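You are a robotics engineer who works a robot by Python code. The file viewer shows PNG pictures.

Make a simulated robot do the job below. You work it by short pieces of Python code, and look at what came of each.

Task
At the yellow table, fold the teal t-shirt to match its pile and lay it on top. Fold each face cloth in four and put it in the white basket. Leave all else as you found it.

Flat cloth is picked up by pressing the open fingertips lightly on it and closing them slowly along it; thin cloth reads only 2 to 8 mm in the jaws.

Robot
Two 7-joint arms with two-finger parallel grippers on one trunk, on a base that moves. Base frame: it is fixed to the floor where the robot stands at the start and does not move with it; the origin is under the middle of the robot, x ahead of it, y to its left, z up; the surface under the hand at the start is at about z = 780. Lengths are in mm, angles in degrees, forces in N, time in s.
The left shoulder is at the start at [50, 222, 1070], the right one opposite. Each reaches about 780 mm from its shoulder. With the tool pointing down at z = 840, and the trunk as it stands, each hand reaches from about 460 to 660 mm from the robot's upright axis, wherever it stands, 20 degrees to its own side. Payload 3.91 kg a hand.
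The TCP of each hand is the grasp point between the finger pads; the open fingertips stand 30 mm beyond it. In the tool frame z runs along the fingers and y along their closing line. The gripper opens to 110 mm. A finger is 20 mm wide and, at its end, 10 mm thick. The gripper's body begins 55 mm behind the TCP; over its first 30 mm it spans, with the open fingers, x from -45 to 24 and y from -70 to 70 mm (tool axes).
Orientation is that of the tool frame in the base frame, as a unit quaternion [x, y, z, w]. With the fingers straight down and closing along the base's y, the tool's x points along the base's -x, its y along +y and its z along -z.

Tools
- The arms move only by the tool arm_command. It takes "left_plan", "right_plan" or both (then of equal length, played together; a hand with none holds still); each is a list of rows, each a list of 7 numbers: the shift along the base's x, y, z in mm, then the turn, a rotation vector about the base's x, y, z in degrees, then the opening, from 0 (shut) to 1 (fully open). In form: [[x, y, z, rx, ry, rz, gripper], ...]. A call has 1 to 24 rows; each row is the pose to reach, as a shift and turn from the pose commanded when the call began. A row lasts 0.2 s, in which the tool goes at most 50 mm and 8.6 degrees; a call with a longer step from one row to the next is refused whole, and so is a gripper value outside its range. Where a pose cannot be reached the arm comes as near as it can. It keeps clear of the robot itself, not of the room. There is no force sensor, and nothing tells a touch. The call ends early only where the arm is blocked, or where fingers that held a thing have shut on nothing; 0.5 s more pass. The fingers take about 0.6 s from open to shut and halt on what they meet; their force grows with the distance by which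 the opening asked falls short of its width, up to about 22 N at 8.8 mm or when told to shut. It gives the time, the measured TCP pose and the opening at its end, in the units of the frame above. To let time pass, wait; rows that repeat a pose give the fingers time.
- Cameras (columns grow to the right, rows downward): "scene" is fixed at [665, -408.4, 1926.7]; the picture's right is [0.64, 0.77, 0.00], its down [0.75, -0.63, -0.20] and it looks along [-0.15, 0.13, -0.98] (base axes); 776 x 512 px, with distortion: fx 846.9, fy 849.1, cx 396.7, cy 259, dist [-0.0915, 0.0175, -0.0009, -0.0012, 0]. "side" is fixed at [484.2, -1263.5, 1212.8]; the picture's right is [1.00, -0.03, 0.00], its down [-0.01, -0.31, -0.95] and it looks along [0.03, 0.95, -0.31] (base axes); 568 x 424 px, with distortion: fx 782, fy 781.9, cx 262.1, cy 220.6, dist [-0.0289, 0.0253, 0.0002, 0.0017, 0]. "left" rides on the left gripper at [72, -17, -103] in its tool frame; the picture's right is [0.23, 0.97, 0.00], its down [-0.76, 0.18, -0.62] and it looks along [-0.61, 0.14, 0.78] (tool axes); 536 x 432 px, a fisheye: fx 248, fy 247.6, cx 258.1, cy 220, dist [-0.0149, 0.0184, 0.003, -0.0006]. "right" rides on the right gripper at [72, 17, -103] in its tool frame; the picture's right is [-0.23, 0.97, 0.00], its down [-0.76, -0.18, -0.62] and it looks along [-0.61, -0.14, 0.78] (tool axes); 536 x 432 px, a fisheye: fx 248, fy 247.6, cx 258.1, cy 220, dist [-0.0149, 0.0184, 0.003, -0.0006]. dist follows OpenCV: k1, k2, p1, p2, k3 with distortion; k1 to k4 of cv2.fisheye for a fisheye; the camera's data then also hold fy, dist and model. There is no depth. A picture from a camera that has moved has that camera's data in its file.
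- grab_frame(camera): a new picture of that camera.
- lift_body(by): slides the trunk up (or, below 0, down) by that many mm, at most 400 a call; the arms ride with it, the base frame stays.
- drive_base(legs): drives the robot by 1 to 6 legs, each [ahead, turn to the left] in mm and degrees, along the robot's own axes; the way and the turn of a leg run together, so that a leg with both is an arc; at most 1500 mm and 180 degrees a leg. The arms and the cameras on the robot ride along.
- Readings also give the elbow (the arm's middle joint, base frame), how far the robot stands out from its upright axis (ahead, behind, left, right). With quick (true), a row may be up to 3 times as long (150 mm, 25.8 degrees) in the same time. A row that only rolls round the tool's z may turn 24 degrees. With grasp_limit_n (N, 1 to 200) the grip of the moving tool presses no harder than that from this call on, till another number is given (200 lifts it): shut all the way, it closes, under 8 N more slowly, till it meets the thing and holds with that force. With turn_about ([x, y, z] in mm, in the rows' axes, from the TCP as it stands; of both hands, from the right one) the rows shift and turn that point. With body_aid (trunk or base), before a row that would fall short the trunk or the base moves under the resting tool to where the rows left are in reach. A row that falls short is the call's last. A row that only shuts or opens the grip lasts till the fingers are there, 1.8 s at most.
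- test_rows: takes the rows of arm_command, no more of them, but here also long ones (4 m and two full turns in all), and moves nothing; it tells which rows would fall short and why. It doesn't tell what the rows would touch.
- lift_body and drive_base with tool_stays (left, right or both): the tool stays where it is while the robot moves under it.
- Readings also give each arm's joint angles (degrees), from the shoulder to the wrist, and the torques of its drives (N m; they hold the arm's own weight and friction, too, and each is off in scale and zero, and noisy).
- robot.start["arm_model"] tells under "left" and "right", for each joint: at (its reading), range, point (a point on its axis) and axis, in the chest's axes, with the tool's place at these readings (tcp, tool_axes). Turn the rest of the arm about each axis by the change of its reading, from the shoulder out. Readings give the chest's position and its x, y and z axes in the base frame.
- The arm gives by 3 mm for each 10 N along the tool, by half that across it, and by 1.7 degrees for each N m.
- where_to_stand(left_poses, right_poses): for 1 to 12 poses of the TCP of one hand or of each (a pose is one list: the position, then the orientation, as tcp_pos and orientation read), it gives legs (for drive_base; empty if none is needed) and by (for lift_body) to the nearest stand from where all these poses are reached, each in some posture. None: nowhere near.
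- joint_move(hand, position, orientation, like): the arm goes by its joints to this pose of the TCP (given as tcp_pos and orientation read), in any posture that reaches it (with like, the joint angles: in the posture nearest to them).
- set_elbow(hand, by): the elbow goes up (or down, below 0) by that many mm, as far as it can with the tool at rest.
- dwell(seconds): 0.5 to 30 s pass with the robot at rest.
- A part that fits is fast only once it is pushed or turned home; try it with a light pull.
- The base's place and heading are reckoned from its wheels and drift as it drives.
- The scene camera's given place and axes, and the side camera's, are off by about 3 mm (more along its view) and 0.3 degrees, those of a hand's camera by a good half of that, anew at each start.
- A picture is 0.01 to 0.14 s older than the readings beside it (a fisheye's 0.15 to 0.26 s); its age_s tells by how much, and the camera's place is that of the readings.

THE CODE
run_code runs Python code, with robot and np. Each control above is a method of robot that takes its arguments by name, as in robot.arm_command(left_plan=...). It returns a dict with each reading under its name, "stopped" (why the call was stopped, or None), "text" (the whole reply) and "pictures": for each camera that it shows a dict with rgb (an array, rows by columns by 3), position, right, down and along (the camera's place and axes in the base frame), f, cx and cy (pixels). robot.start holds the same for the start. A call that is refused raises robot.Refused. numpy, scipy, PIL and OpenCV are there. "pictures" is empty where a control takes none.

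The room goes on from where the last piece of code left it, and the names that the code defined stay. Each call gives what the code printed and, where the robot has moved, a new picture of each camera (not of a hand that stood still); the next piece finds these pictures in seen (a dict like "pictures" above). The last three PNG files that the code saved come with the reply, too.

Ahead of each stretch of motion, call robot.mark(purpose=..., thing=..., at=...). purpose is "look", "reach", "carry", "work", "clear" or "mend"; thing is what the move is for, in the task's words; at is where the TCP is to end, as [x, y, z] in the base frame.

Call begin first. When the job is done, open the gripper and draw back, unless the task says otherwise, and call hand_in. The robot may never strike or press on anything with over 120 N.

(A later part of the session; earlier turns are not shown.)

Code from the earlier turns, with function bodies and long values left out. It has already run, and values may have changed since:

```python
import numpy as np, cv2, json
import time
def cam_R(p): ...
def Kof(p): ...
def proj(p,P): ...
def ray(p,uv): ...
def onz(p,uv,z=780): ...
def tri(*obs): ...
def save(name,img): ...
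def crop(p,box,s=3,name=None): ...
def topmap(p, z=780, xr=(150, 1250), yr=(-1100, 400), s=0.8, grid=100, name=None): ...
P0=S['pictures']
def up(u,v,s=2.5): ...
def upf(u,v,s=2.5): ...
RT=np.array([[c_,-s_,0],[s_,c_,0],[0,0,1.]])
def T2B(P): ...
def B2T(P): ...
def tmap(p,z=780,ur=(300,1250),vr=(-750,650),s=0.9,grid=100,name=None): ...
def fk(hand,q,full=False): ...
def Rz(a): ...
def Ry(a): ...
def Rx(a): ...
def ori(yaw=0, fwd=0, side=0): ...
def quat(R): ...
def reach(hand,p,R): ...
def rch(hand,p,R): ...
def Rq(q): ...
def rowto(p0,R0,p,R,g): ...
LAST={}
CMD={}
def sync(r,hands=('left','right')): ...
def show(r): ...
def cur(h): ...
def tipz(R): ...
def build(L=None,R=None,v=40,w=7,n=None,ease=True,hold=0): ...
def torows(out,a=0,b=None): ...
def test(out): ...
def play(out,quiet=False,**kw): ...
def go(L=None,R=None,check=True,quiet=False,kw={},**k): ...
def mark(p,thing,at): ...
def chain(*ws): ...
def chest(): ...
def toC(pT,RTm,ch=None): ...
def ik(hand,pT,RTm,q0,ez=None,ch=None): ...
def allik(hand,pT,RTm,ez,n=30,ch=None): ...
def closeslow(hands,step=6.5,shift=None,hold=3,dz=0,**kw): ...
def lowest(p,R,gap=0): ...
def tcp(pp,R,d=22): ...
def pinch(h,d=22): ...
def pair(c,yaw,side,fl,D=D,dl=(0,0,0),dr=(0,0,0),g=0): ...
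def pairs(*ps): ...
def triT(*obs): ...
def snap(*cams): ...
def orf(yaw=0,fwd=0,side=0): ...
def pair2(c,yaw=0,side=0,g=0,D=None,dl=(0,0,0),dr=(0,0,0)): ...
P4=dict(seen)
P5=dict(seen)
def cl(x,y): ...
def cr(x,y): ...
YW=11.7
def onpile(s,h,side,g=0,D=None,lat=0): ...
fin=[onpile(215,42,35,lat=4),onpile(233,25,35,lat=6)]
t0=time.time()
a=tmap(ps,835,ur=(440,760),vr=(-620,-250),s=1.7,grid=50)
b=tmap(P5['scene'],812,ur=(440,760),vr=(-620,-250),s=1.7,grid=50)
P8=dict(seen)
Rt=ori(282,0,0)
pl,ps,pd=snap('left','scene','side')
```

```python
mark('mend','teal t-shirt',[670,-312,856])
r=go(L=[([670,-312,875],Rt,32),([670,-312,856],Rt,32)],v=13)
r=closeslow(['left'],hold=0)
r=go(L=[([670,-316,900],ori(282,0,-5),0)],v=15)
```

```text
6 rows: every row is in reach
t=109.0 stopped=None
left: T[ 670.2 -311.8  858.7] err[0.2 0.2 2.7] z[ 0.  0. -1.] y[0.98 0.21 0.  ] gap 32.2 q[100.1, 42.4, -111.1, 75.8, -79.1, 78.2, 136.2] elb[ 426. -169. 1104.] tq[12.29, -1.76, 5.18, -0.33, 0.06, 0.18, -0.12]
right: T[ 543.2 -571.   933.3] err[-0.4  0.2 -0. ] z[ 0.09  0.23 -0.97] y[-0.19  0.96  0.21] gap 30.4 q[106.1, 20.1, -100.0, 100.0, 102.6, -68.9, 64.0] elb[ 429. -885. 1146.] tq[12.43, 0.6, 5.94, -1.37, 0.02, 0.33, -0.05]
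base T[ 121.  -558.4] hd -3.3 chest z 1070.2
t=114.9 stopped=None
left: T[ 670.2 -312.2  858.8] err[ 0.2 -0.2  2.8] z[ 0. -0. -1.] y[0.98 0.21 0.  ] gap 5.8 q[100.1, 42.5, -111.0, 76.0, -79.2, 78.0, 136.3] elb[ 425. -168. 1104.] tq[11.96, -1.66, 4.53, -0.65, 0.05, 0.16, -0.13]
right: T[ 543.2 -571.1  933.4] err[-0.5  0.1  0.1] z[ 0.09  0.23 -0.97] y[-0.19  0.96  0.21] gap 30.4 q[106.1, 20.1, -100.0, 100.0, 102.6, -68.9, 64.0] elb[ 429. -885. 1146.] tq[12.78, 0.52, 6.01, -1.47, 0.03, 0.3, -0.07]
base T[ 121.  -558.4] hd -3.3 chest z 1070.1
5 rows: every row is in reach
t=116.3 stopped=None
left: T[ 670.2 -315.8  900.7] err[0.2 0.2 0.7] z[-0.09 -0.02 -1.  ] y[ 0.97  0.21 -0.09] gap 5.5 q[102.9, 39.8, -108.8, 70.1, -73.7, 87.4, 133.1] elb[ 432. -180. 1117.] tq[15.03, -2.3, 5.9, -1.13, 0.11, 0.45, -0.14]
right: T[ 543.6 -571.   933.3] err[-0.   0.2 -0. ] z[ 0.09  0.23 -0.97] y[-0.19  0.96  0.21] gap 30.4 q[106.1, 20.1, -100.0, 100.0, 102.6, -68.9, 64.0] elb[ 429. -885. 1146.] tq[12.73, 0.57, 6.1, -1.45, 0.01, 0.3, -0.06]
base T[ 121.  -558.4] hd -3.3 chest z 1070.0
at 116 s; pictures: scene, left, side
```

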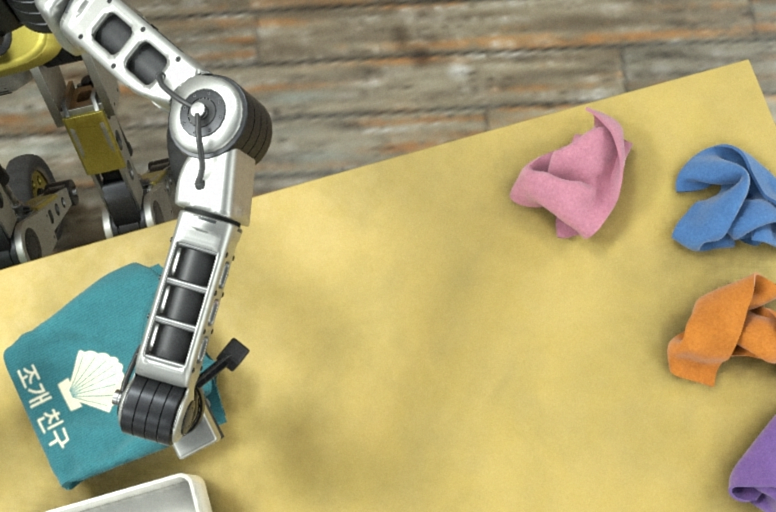

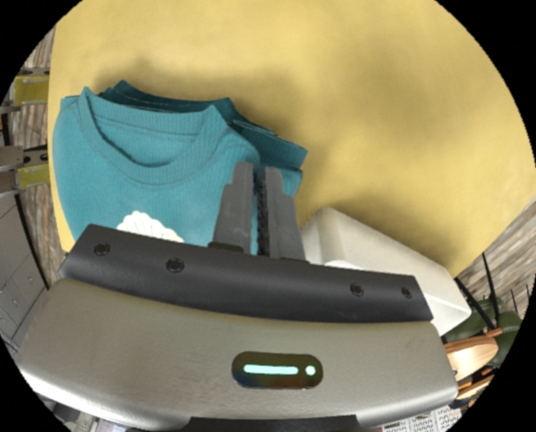

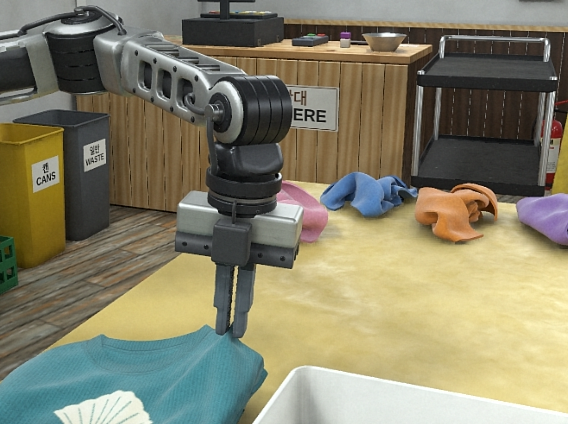

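```python
mark('mend','teal t-shirt',[665,-345,965])
r=go(L=[([662,-342,965],ori(282,0,-15),0)],v=15)
pl,ps,pd=snap('left','scene','side')
crop(pd,(60,250,330,424),4,'a.png'); crop(pl,(40,60,350,270),3.5,'b.png');
```

```text
7 rows: every row is in reach
t=118.2 stopped=None
left: T[ 661.9 -342.5  965.3] err[-0.1 -0.5  0.3] z[-0.25 -0.05 -0.97] y[ 0.94  0.2  -0.26] gap 5.5 q[106.1, 32.1, -105.7, 58.4, -65.2, 102.8, 131.2] elb[ 447. -215. 1137.] tq[15.76, -1.33, 5.32, -0.91, 0.16, 0.42, -0.11]
right: T[ 543.6 -571.1  933.2] err[-0.   0.1 -0.1] z[ 0.09  0.23 -0.97] y[-0.19  0.96  0.21] gap 30.4 q[106.1, 20.1, -100.0, 100.0, 102.6, -68.9, 64.0] elb[ 429. -885. 1146.] tq[12.65, 0.63, 6.0, -1.39, 0.02, 0.32, -0.08]
base T[ 121.  -558.4] hd -3.3 chest z 1070.0
at 118 s; pictures: scene, left, side, a.png, b.png
```

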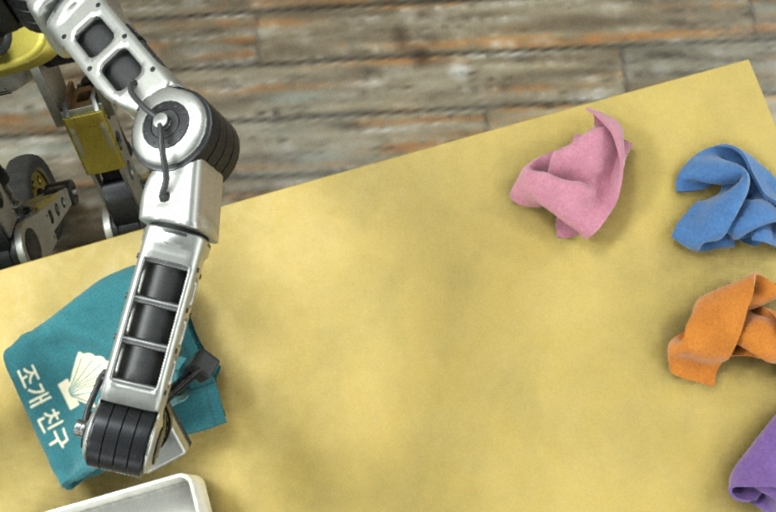

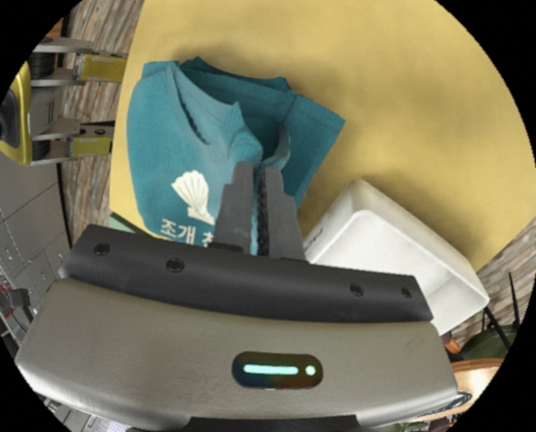

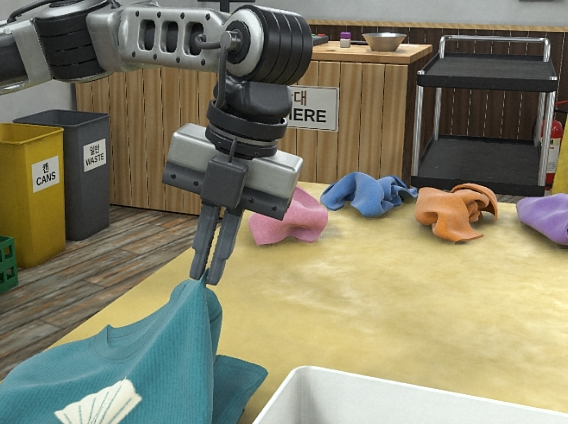

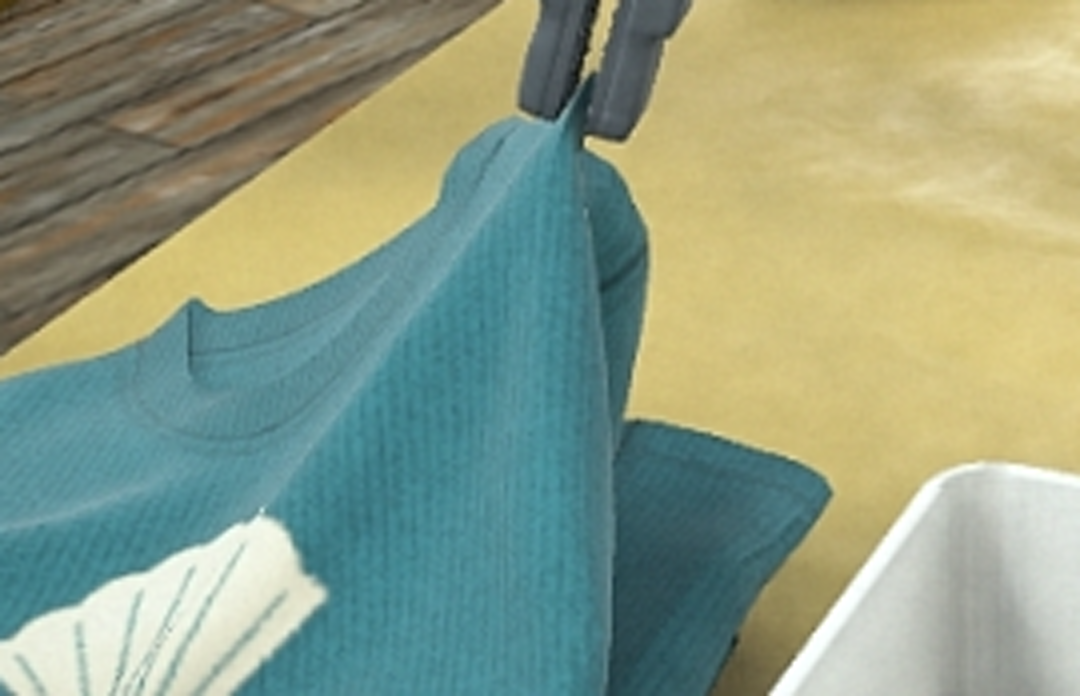

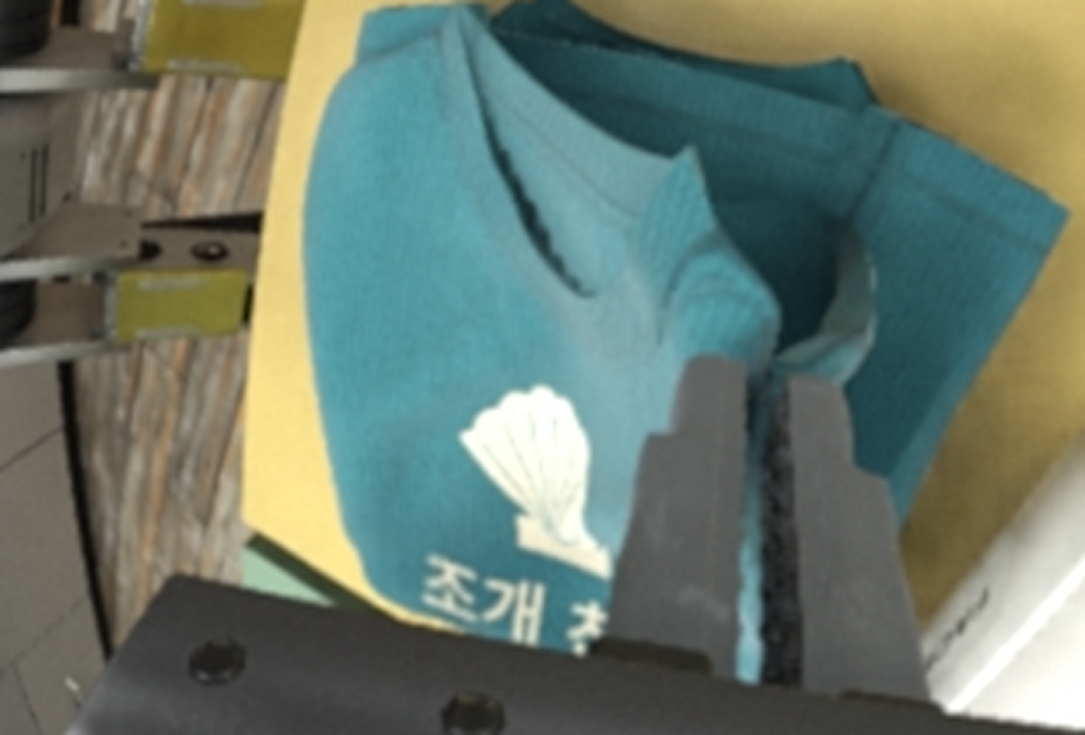

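```python
def kp(p,side): Rm=ori(282,0,side); return (tcp(p,Rm),Rm,0)
path=[kp([625,-385,968],-12),kp([590,-385,945],-14),kp([592,-360,912],-18),kp([625,-335,880],-20),kp([660,-317,855],-20),kp([678,-311,845],-20)]
mark('mend','teal t-shirt',path[-1][0])
r=go(L=path,v=16)
pl,ps,pd=snap('left','scene','side')
crop(pd,(60,250,330,424),4,'a.png'); crop(pl,(40,60,350,270),3.5,'b.png');
tmap(ps,835,ur=(440,760),vr=(-620,-250),s=2,grid=50,name='c.png');
```

```text
18 rows: every row is in reach
t=122.1 stopped=None
left: T[ 685.3 -309.9  866.1] err[-0.1 -0.4  0.4] z[-0.34 -0.07 -0.94] y[ 0.92  0.2  -0.34] gap 5.5 q[92.9, 26.1, -107.2, 38.5, -67.0, 100.3, 116.6] elb[ 467. -244. 1078.] tq[17.28, -0.42, 3.97, -0.93, -0.03, 0.57, -0.05]
right: T[ 543.6 -571.   933.2] err[-0.   0.2 -0.1] z[ 0.09  0.23 -0.97] y[-0.19  0.96  0.21] gap 30.4 q[106.1, 20.1, -100.0, 100.0, 102.6, -68.9, 64.0] elb[ 429. -885. 1146.] tq[12.67, 0.76, 5.9, -1.55, 0.04, 0.3, -0.1]
base T[ 121.  -558.4] hd -3.3 chest z 1070.1
at 122 s; pictures: scene, left, side, a.png, b.png, c.png
```

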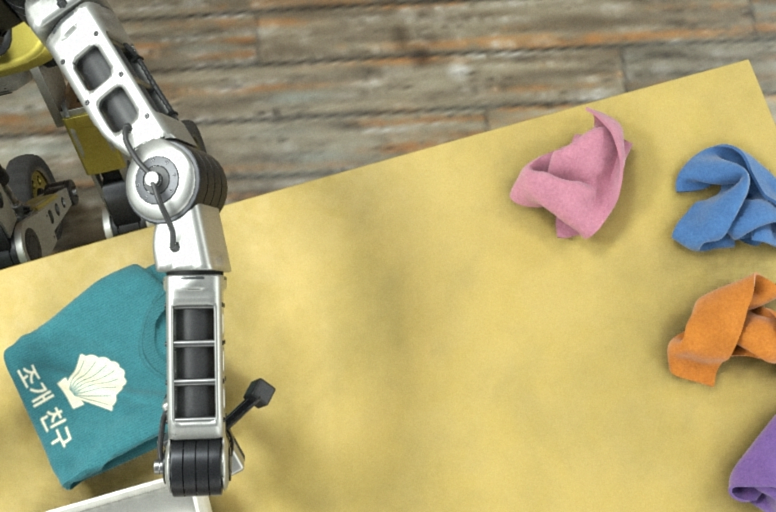

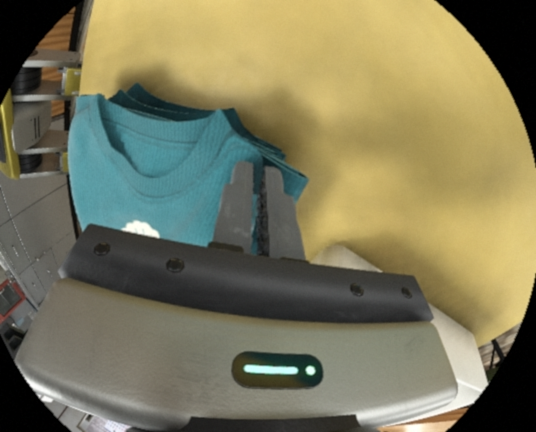

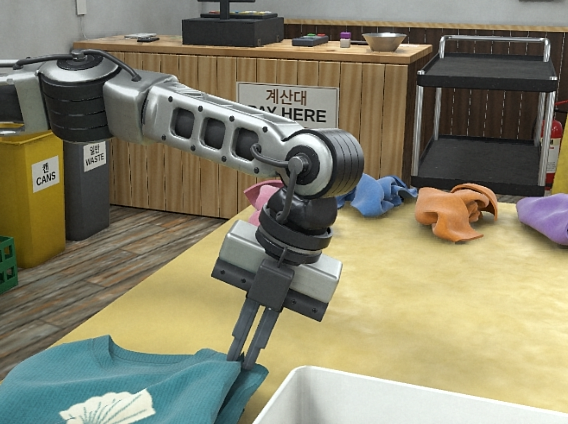

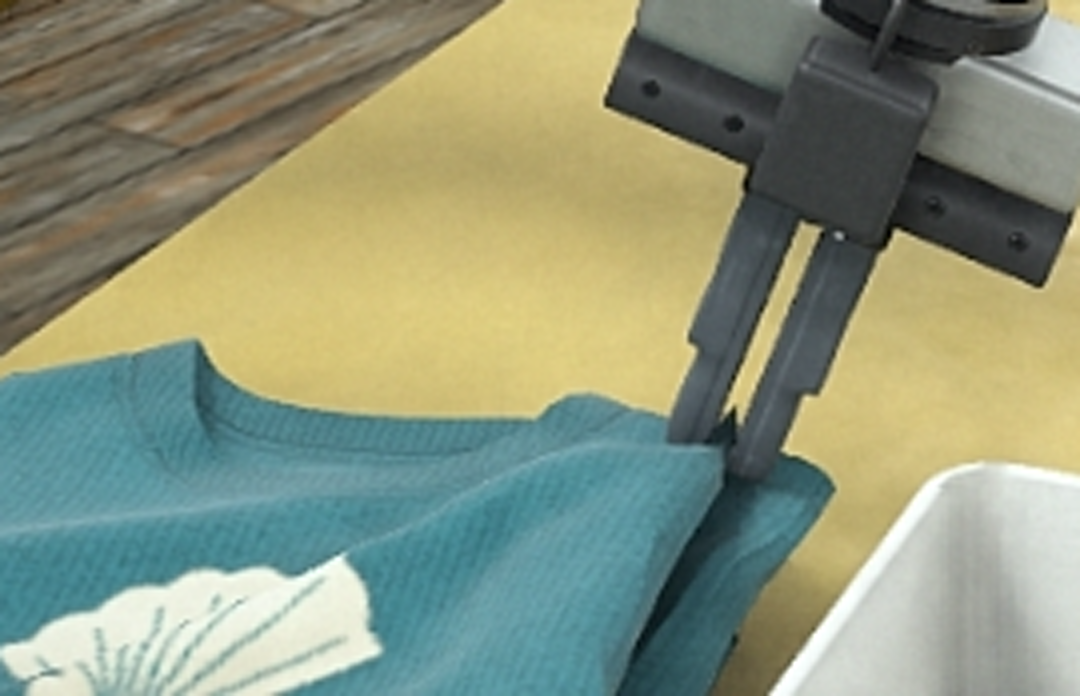

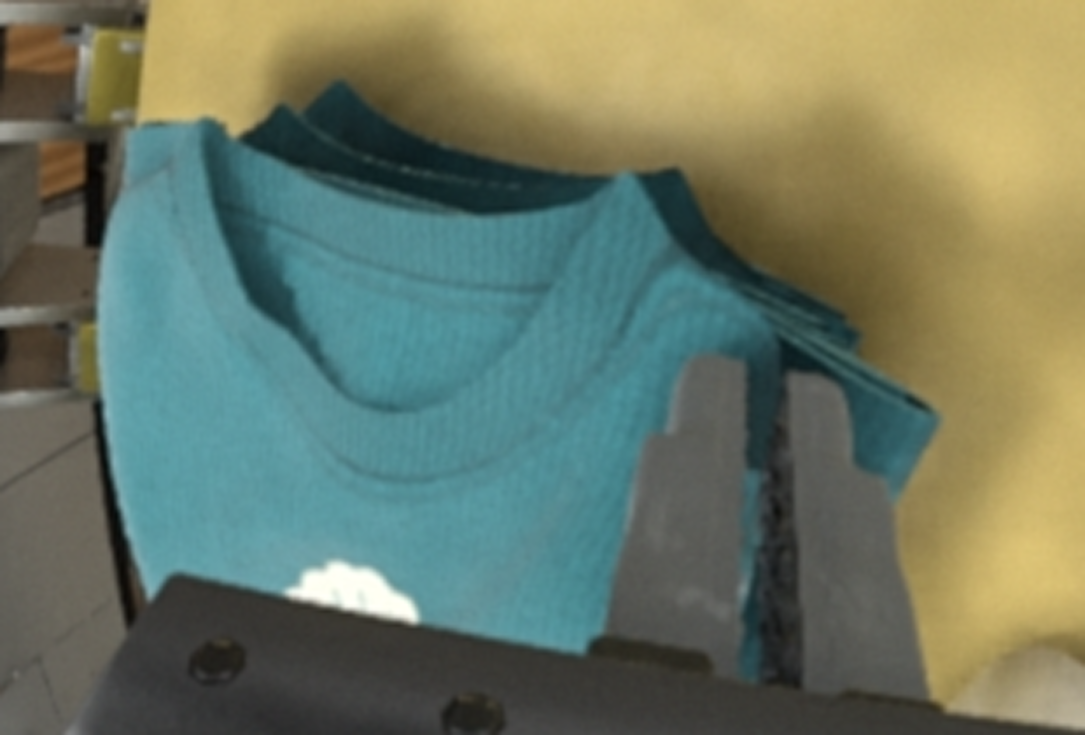

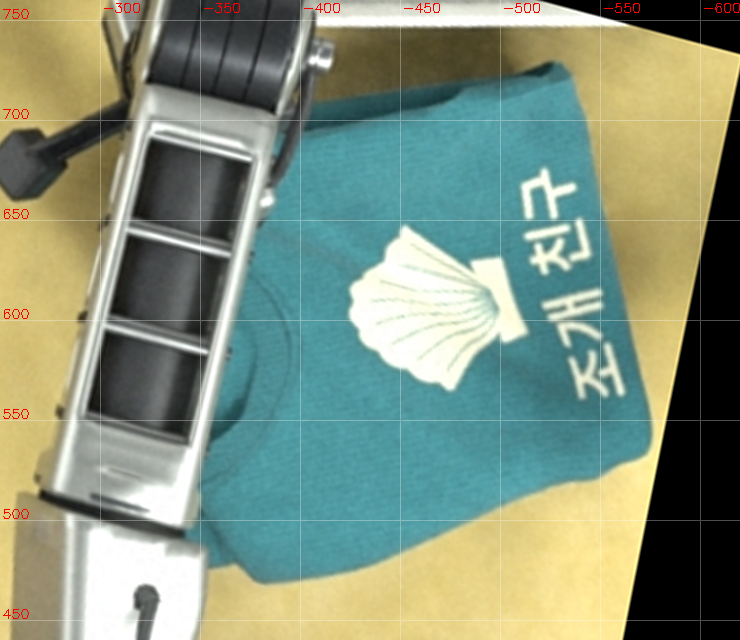

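```python
a=kp([684,-310,845],-20)
r=go(L=[a],v=8,quiet=True)
mark('clear','teal t-shirt',[700,-270,930])
a=kp([683,-310,847],-18)
r=go(L=[(a[0],a[1],22)],n=1,quiet=True)
b=kp([690,-308,872],-12); c=kp([700,-280,905],0)
r=go(L=[(b[0],b[1],22),(c[0],c[1],22)],v=18)
pl,ps,pd=snap('left','scene','side')
crop(pd,(0,280,330,424),3.5,'a.png'); tmap(pl,835,ur=(440,760),vr=(-560,-250),s=2.5,grid=50,name='b.png');
tmap(ps,835,ur=(440,760),vr=(-620,-250),s=2,grid=50,name='c.png');
```

```text
1 rows: every row is in reach
1 rows: every row is in reach
6 rows: every row is in reach
t=125.1 stopped=None
left: T[ 700.2 -279.7  926.8] err[ 0.2  0.3 -0.2] z[-0.  0. -1.] y[ 0.98  0.21 -0.  ] gap 22.3 q[105.6, 39.6, -110.0, 62.7, -75.0, 87.0, 126.0] elb[ 430. -181. 1128.] tq[15.34, -2.58, 5.6, -1.57, 0.03, 0.45, -0.16]
right: T[ 543.7 -571.   933.2] err[ 0.   0.3 -0.1] z[ 0.09  0.23 -0.97] y[-0.19  0.96  0.21] gap 30.4 q[106.2, 20.2, -100.0, 99.9, 102.7, -69.0, 64.0] elb[ 429. -885. 1146.] tq[12.83, 0.51, 6.01, -1.43, -0.01, 0.27, -0.07]
base T[ 121.  -558.4] hd -3.3 chest z 1069.4
at 125 s; pictures: scene, left, side, a.png, b.png, c.png
```

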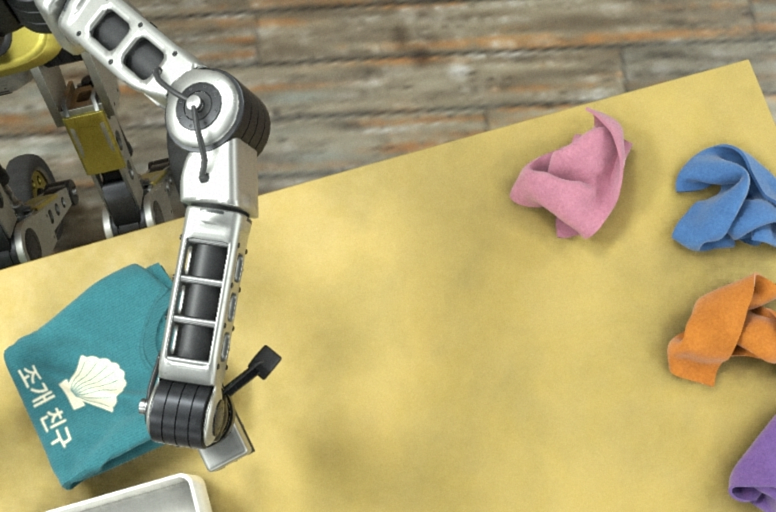

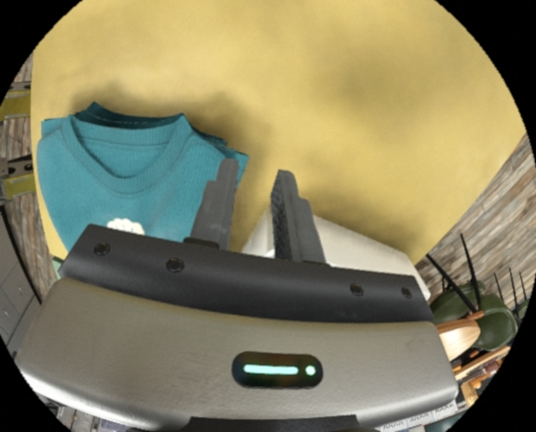

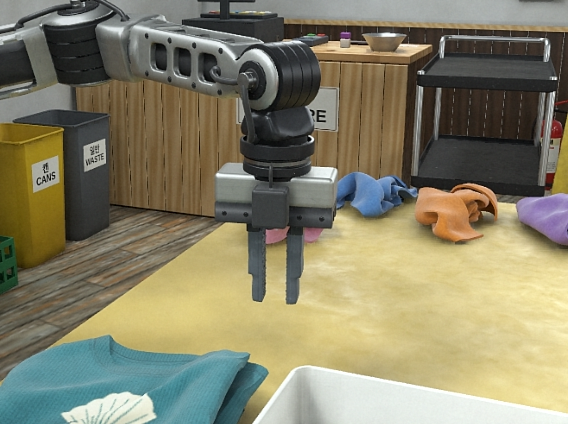

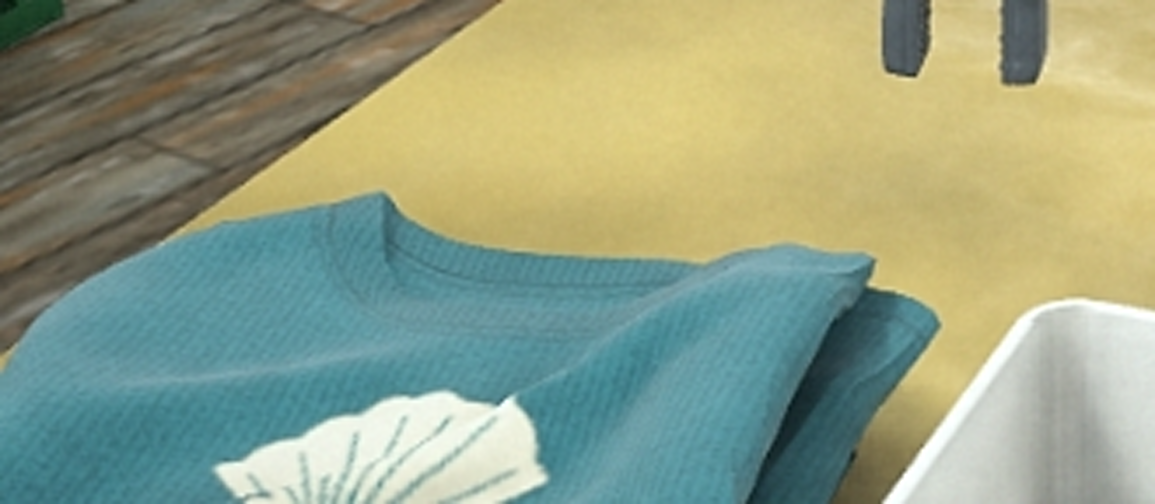

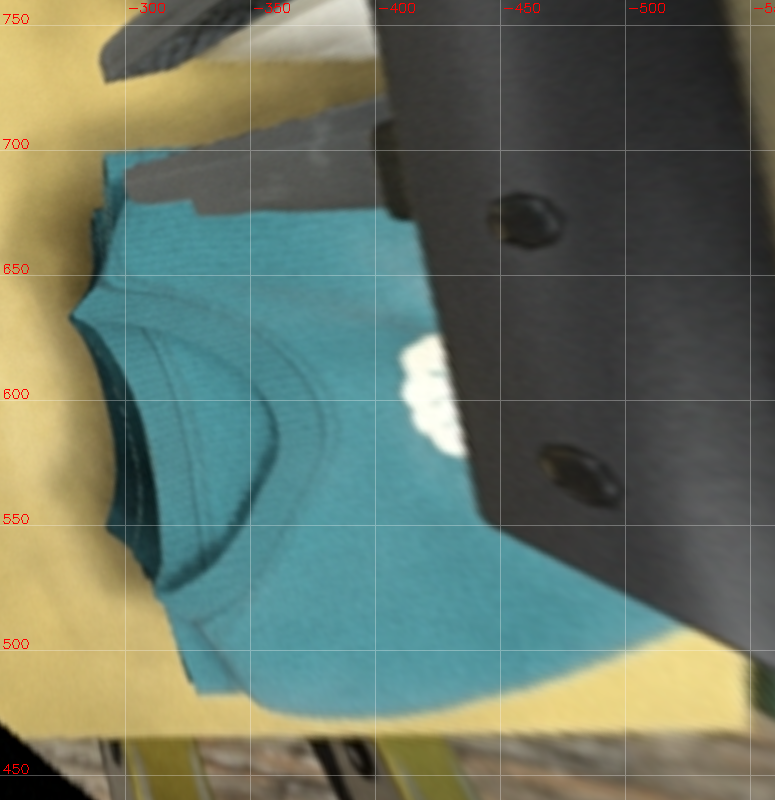

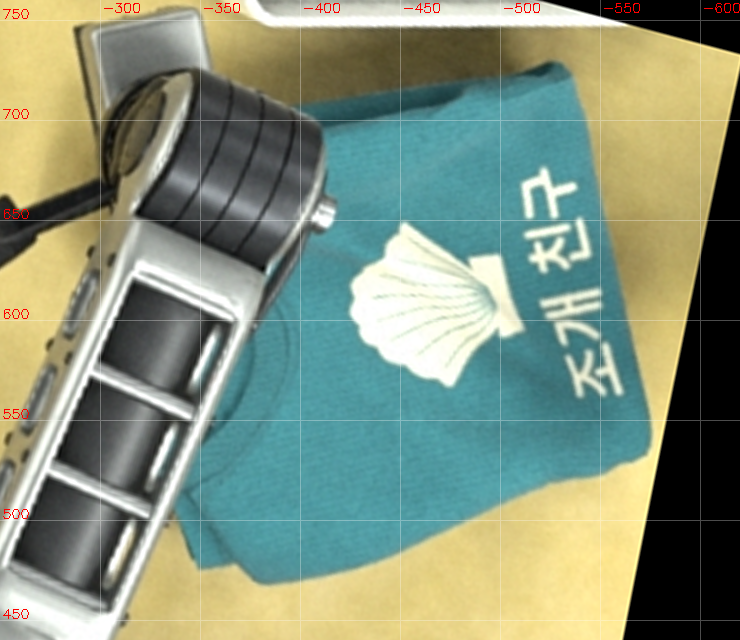

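```python
def PS(s,x,z): return np.array([575,-301,z])+Rz(YW)@np.array([x,-s,0.])
RLp=orf(YW,8,0); RRp=ori(YW,0,0)
mark('mend','teal t-shirt',PS(70,-104,853))
Ls=[(PS(30,140,915),ori(237,-4,0),40),(PS(62,142,875),RLp,50),(PS(62,140,847),RLp,50)]
Rs=[(PS(160,-125,925),ori(YW,4,6),45),(PS(78,-146,880),RRp,55),(PS(72,-144,852),RRp,55)]
r=go(Ls,Rs,v=35,quiet=True)
r=go([(PS(62,107,847),RLp,50)],[(PS(72,-103,853),RRp,55)],v=9)
r=go([(PS(62,125,850),RLp,50),(PS(100,150,900),RLp,50)],[(PS(72,-135,856),RRp,55),(PS(100,-160,900),RRp,55)],v=20)
pl,pr,ps,pd=snap('left','right','scene','side')
kw=dict(ur=(440,760),vr=(-600,-250),s=1.8,grid=50)
save('a.png',np.hstack([tmap(pl,830,**kw),tmap(pr,835,**kw)]))
tmap(ps,835,ur=(440,760),vr=(-620,-250),s=2,grid=50,name='c.png');
```

```text
17 rows: every row is in reach
!! clock: 129.2
left_tcp_pos: [537.6, -599.1, 897.9]
left_orientation: [0.989, -0.103, 0.093, 0.044]
left_finger_gap: 47.0
left_joint angles: [99.4, 37.3, -104.5, 67.2, -84.7, 74.2, 44.7]
left_joint torques: [12.68, -1.03, 3.39, -1.01, -0.35, 0.84, -0.22]
left_elbow: [327.0, -353.0, 1106.0]
right_tcp_pos: [246.9, -549.1, 866.5]
right_orientation: [0.103, 0.995, 0.001, 0.004]
right_finger_gap: 54.5
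right_joint angles: [102.8, -19.5, -103.9, 78.9, 105.5, -74.7, 79.6]
right_joint torques: [10.32, 1.74, 5.29, -1.99, -0.02, 0.06, -0.03]
right_elbow: [122.0, -801.0, 1126.0]
left joints allow a turn abo
t=129.2 stopped=stopped in row 17 (left hand): the arm was blocked; the commanded pose is now the measured one
left: T[ 733.  -332.6  897.9] err[ 8.4  0.7 50.9] z[ 0.2  -0.03 -0.98] y[ 0.2  -0.98  0.07] gap 47.0 q[99.4, 37.3, -104.5, 67.2, -84.7, 74.2, 44.7] elb[ 441. -192. 1106.] tq[12.68, -1.03, 3.39, -1.01, -0.35, 0.84, -0.22]
right: T[ 446.7 -403.6  866.5] err[-1.9 -2.9 14.5] z[ 0.01  0.   -1.  ] y[-0.21  0.98  0.  ] gap 54.5 q[102.8, -19.5, -103.9, 78.9, 105.5, -74.7, 79.6] elb[ 434. -684. 1126.] tq[10.32, 1.74, 5.29, -1.99, -0.02, 0.06, -0.03]
base T[ 121.  -558.5] hd -3.3 chest z 1070.3
9 rows: every row is in reach
!! clock: 131.1
left_tcp_pos: [514.5, -595.4, 881.6]
left_orientation: [0.99, -0.104, 0.087, 0.037]
left_finger_gap: 49.9
left_joint angles: [99.0, 40.1, -105.4, 75.1, -86.7, 73.3, 49.8]
left_joint torques: [15.46, -1.97, 6.42, -1.13, -0.21, 0.21, -0.08]
left_elbow: [325.0, -338.0, 1103.0]
right_tcp_pos: [273.8, -553.7, 858.5]
right_orientation: [0.103, 0.995, -0.001, -0.002]
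right_finger_gap: 54.5
right_joint angles: [100.0, -21.3, -104.6, 70.8, 105.3, -76.3, 73.7]
right_joint torques: [11.29, 1.39, 5.14, -1.66, 0.02, 0.11, -0.07]
right_elbow: [125.0, -793.0, 1112.0]
left joints allow a turn abo
t=131.1 stopped=stopped in row 7 (left hand): the arm was blocked; the commanded pose is now the measured one
left: T[ 710.4 -338.5  881.6] err[18.   1.5 34.6] z[ 0.19 -0.02 -0.98] y[ 0.2  -0.98  0.06] gap 49.9 q[99.0, 40.1, -105.4, 75.1, -86.7, 73.3, 49.8] elb[ 433. -179. 1103.] tq[15.46, -1.97, 6.42, -1.13, -0.21, 0.21, -0.08]
right: T[ 473.2 -397.   858.5] err[-15.5  -4.6   5.5] z[-0. -0. -1.] y[-0.21  0.98 -0.  ] gap 54.5 q[100.0, -21.3, -104.6, 70.8, 105.3, -76.3, 73.7] elb[ 433. -676. 1112.] tq[11.29, 1.39, 5.14, -1.66, 0.02, 0.11, -0.07]
base T[ 121.  -558.4] hd -3.3 chest z 1070.3
7 rows: every row is in reach
t=132.9 stopped=None
left: T[ 741.7 -368.4  900.1] err[-0.5  0.1  0.1] z[ 0.14  0.02 -0.99] y[ 0.21 -0.98  0.01] gap 49.9 q[98.6, 28.0, -103.9, 58.4, -84.0, 79.6, 45.2] elb[ 461. -235. 1106.] tq[16.55, -0.88, 5.58, -0.75, -0.19, 0.19, -0.12]
right: T[ 438.7 -431.5  899.8] err[ 0.1 -0.1 -0.2] z[-0.  0. -1.] y[-0.21  0.98  0.  ] gap 54.5 q[106.7, -13.3, -100.4, 87.3, 107.5, -77.0, 81.8] elb[ 438. -714. 1149.] tq[11.22, 2.85, 5.7, -1.57, 0.13, -0.05, -0.04]
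base T[ 121.  -558.4] hd -3.3 chest z 1070.3
at 133 s; pictures: scene, right, left, side, a.png, c.png
```

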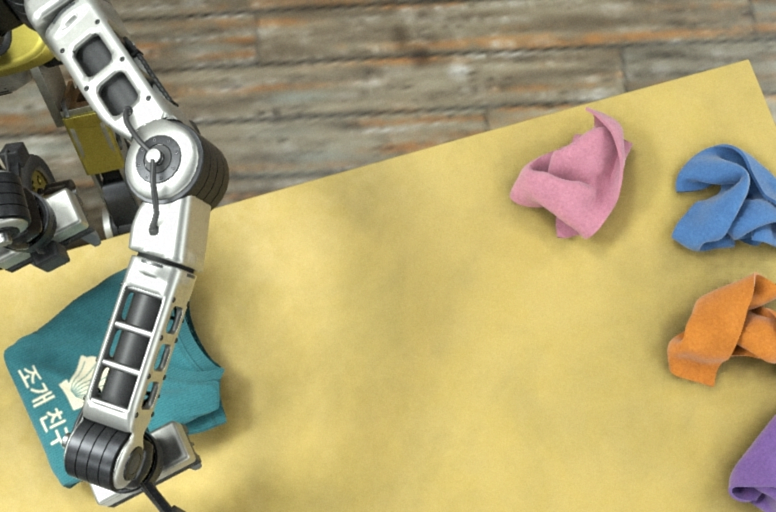

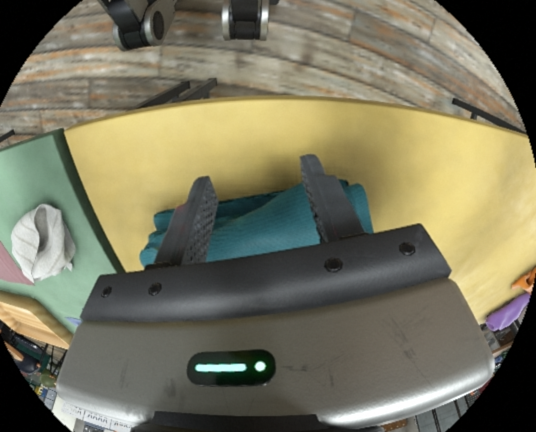

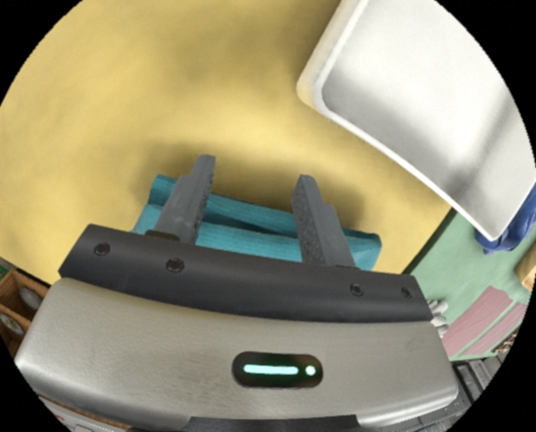

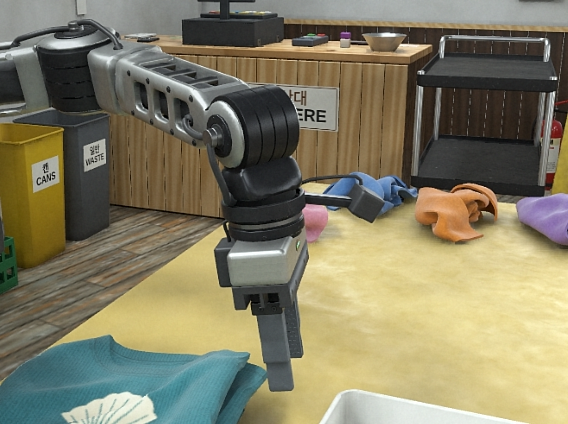

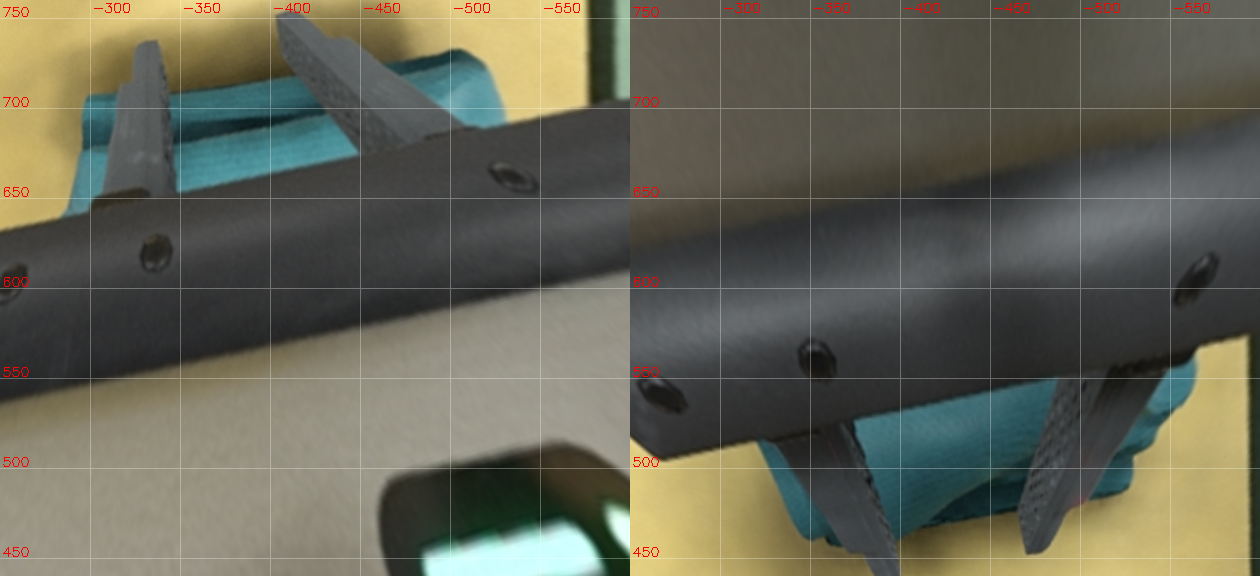

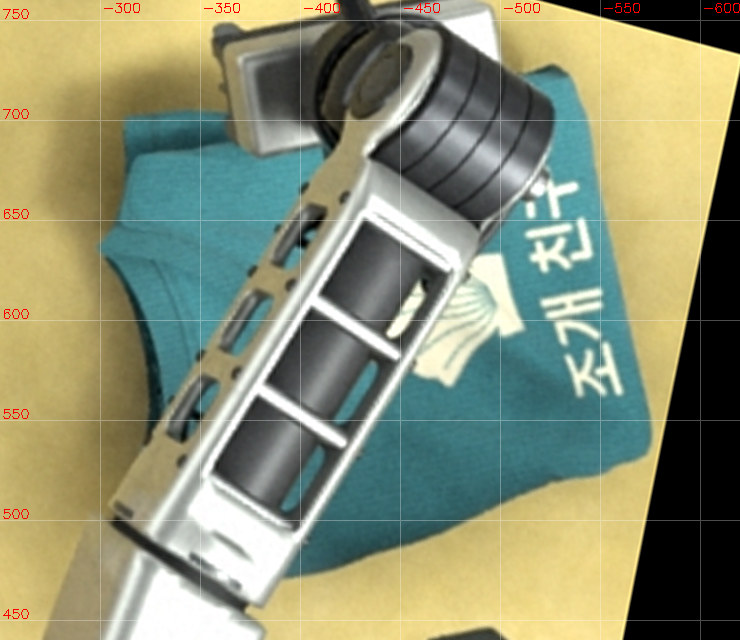

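```python
def play(out,quiet=False,**kw):
    N=len(next(iter(out.values()))); nc=int(np.ceil(N/24)); ed=np.linspace(0,N,nc+1).round().astype(int)
    for a,b in zip(ed[:-1],ed[1:]):
        r=robot.arm_command(**torows(out,a,b),**kw)
        for h,seq in out.items():
            p,Rm,g=seq[b-1]; CMD[h]=[T2B(p),RT@Rm,float(g)]
        if r['stopped'] or 'short' in r['text']:
            print('!!',r['text'][-700:]); show(r); sync(r,list(out)); raise RuntimeError('move stopped')
    if not quiet: show(r)
    else: LAST.update({k:v for k,v in r.items() if k!='pictures'})
    return r
P9=dict(seen)
kw=dict(ur=(680,1100),vr=(-720,-280),s=1.4,grid=50)
save('a.png',np.hstack([tmap(P9['left'],868,**kw),tmap(P8['left'],868,**kw)]))
print(B2T(onz(P9['side'],[(348,391),(567,421),(322,423)],873)).round(),B2T(onz(P0['side'],[(302,366),(566,412),(254,423)],873)).round())
save('b.png',np.hstack([tmap(P4['left'],868,**kw),tmap(P4['right'],868,**kw)]))
kw=dict(ur=(680,1100),vr=(-720,-280),s=1.4,grid=50)
save('c.png',np.hstack([tmap(P9['left'],780,**kw),tmap(P8['left'],780,**kw)]))
```

```text
[[ 801. -395.  873.]
 [ 975. -376.  873.]
 [ 796. -450.  873.]] [[ 751. -368.  873.]
 [ 973. -362.  873.]
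 [ 746. -470.  873.]]
at 133 s; pictures: a.png, b.png, c.png
```

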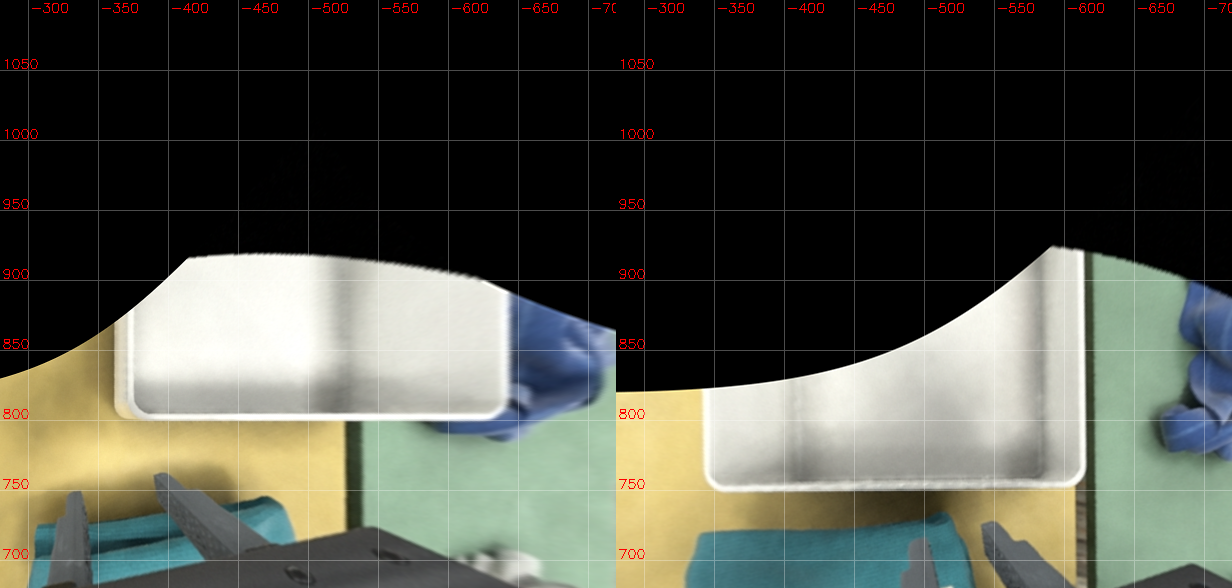

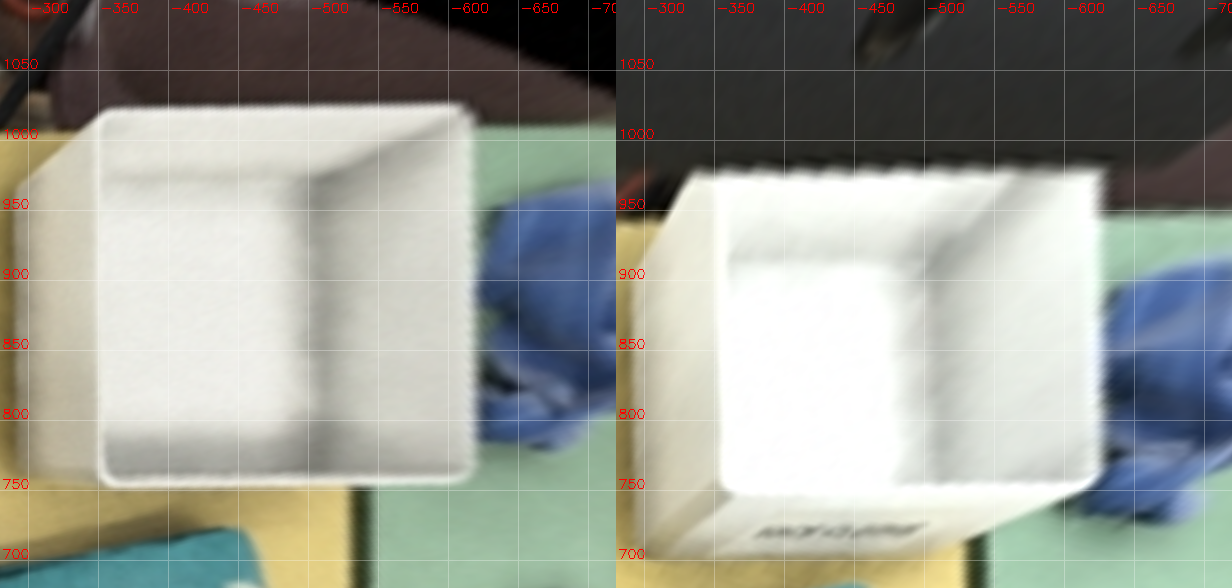

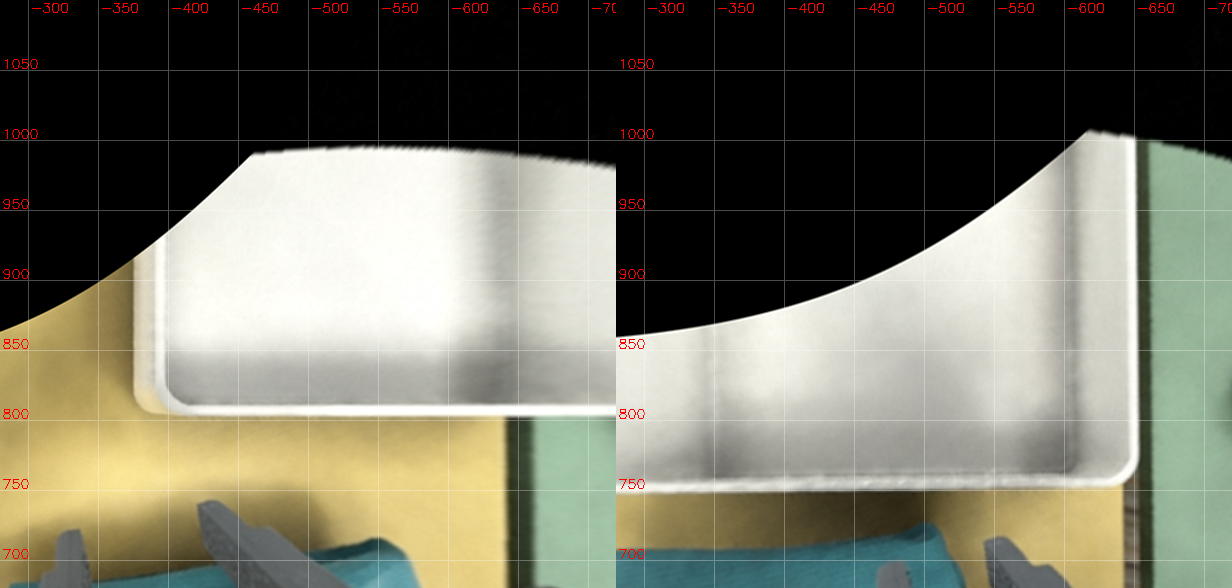

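```python
mark('mend','teal t-shirt',PS(70,-100,853))
r=go([(PS(66,143,862),RLp,50),(PS(62,136,847),RLp,50),(PS(62,107,847),RLp,50)],[(PS(76,-146,865),RRp,55),(PS(72,-138,853),RRp,55),(PS(72,-98,853),RRp,55)],v=12)
pr,pd=snap('right','side'); crop(pd,(0,280,330,424),3.5,'a.png');
Rb=ori(100,20,0) 
r=go([(PS(62,128,850),RLp,50),(PS(100,160,915),RLp,50)],[(PS(72,-135,856),RRp,55),(PS(130,-165,900),RRp,55)],v=20)
pl,pr,ps,pd=snap('left','right','scene','side')
kw=dict(ur=(440,760),vr=(-600,-250),s=1.8,grid=50)
save('b.png',np.hstack([tmap(pl,830,**kw),tmap(pr,835,**kw)]))
tmap(ps,835,ur=(440,760),vr=(-620,-250),s=2,grid=50,name='c.png');
```

```text
11 rows: every row is in reach
t=135.5 stopped=None
left: T[ 692.9 -338.8  848.3] err[0.6 1.2 1.3] z[ 0.14  0.03 -0.99] y[ 0.21 -0.98  0.  ] gap 50.2 q[96.0, 40.0, -106.4, 77.5, -89.5, 73.7, 53.1] elb[ 435. -179. 1090.] tq[14.0, -1.5, 5.86, 0.85, 0.76, 0.62, -0.01]
right: T[ 493.3 -390.9  853.8] err[-0.4  0.4  0.8] z[-0.  0. -1.] y[-0.21  0.98  0.  ] gap 54.2 q[97.5, -23.0, -104.4, 63.9, 104.4, -77.6, 69.0] elb[ 431. -667. 1100.] tq[11.41, 2.03, 4.09, -1.47, -0.36, 0.23, -0.01]
base T[ 121.  -558.4] hd -3.3 chest z 1070.3
8 rows: every row is in reach
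t=137.5 stopped=None
left: T[ 751.3 -366.7  915. ] err[-0.7 -0.2  0. ] z[ 0.13  0.03 -0.99] y[ 0.21 -0.98  0.  ] gap 49.9 q[98.9, 25.6, -102.2, 52.8, -83.8, 82.3, 42.0] elb[ 465. -247. 1108.] tq[17.82, -0.67, 5.38, -0.63, -0.17, 0.25, -0.12]
right: T[ 439.8 -461.8  899.8] err[ 0.  -0.  -0.2] z[-0.  0. -1.] y[-0.21  0.98  0.  ] gap 54.5 q[107.4, -7.5, -101.0, 94.0, 106.9, -76.0, 82.4] elb[ 442. -744. 1153.] tq[11.5, 1.82, 5.52, -1.94, 0.1, -0.03, -0.13]
base T[ 121.  -558.4] hd -3.3 chest z 1069.6
at 137 s; pictures: scene, right, left, side, a.png, b.png, c.png
```

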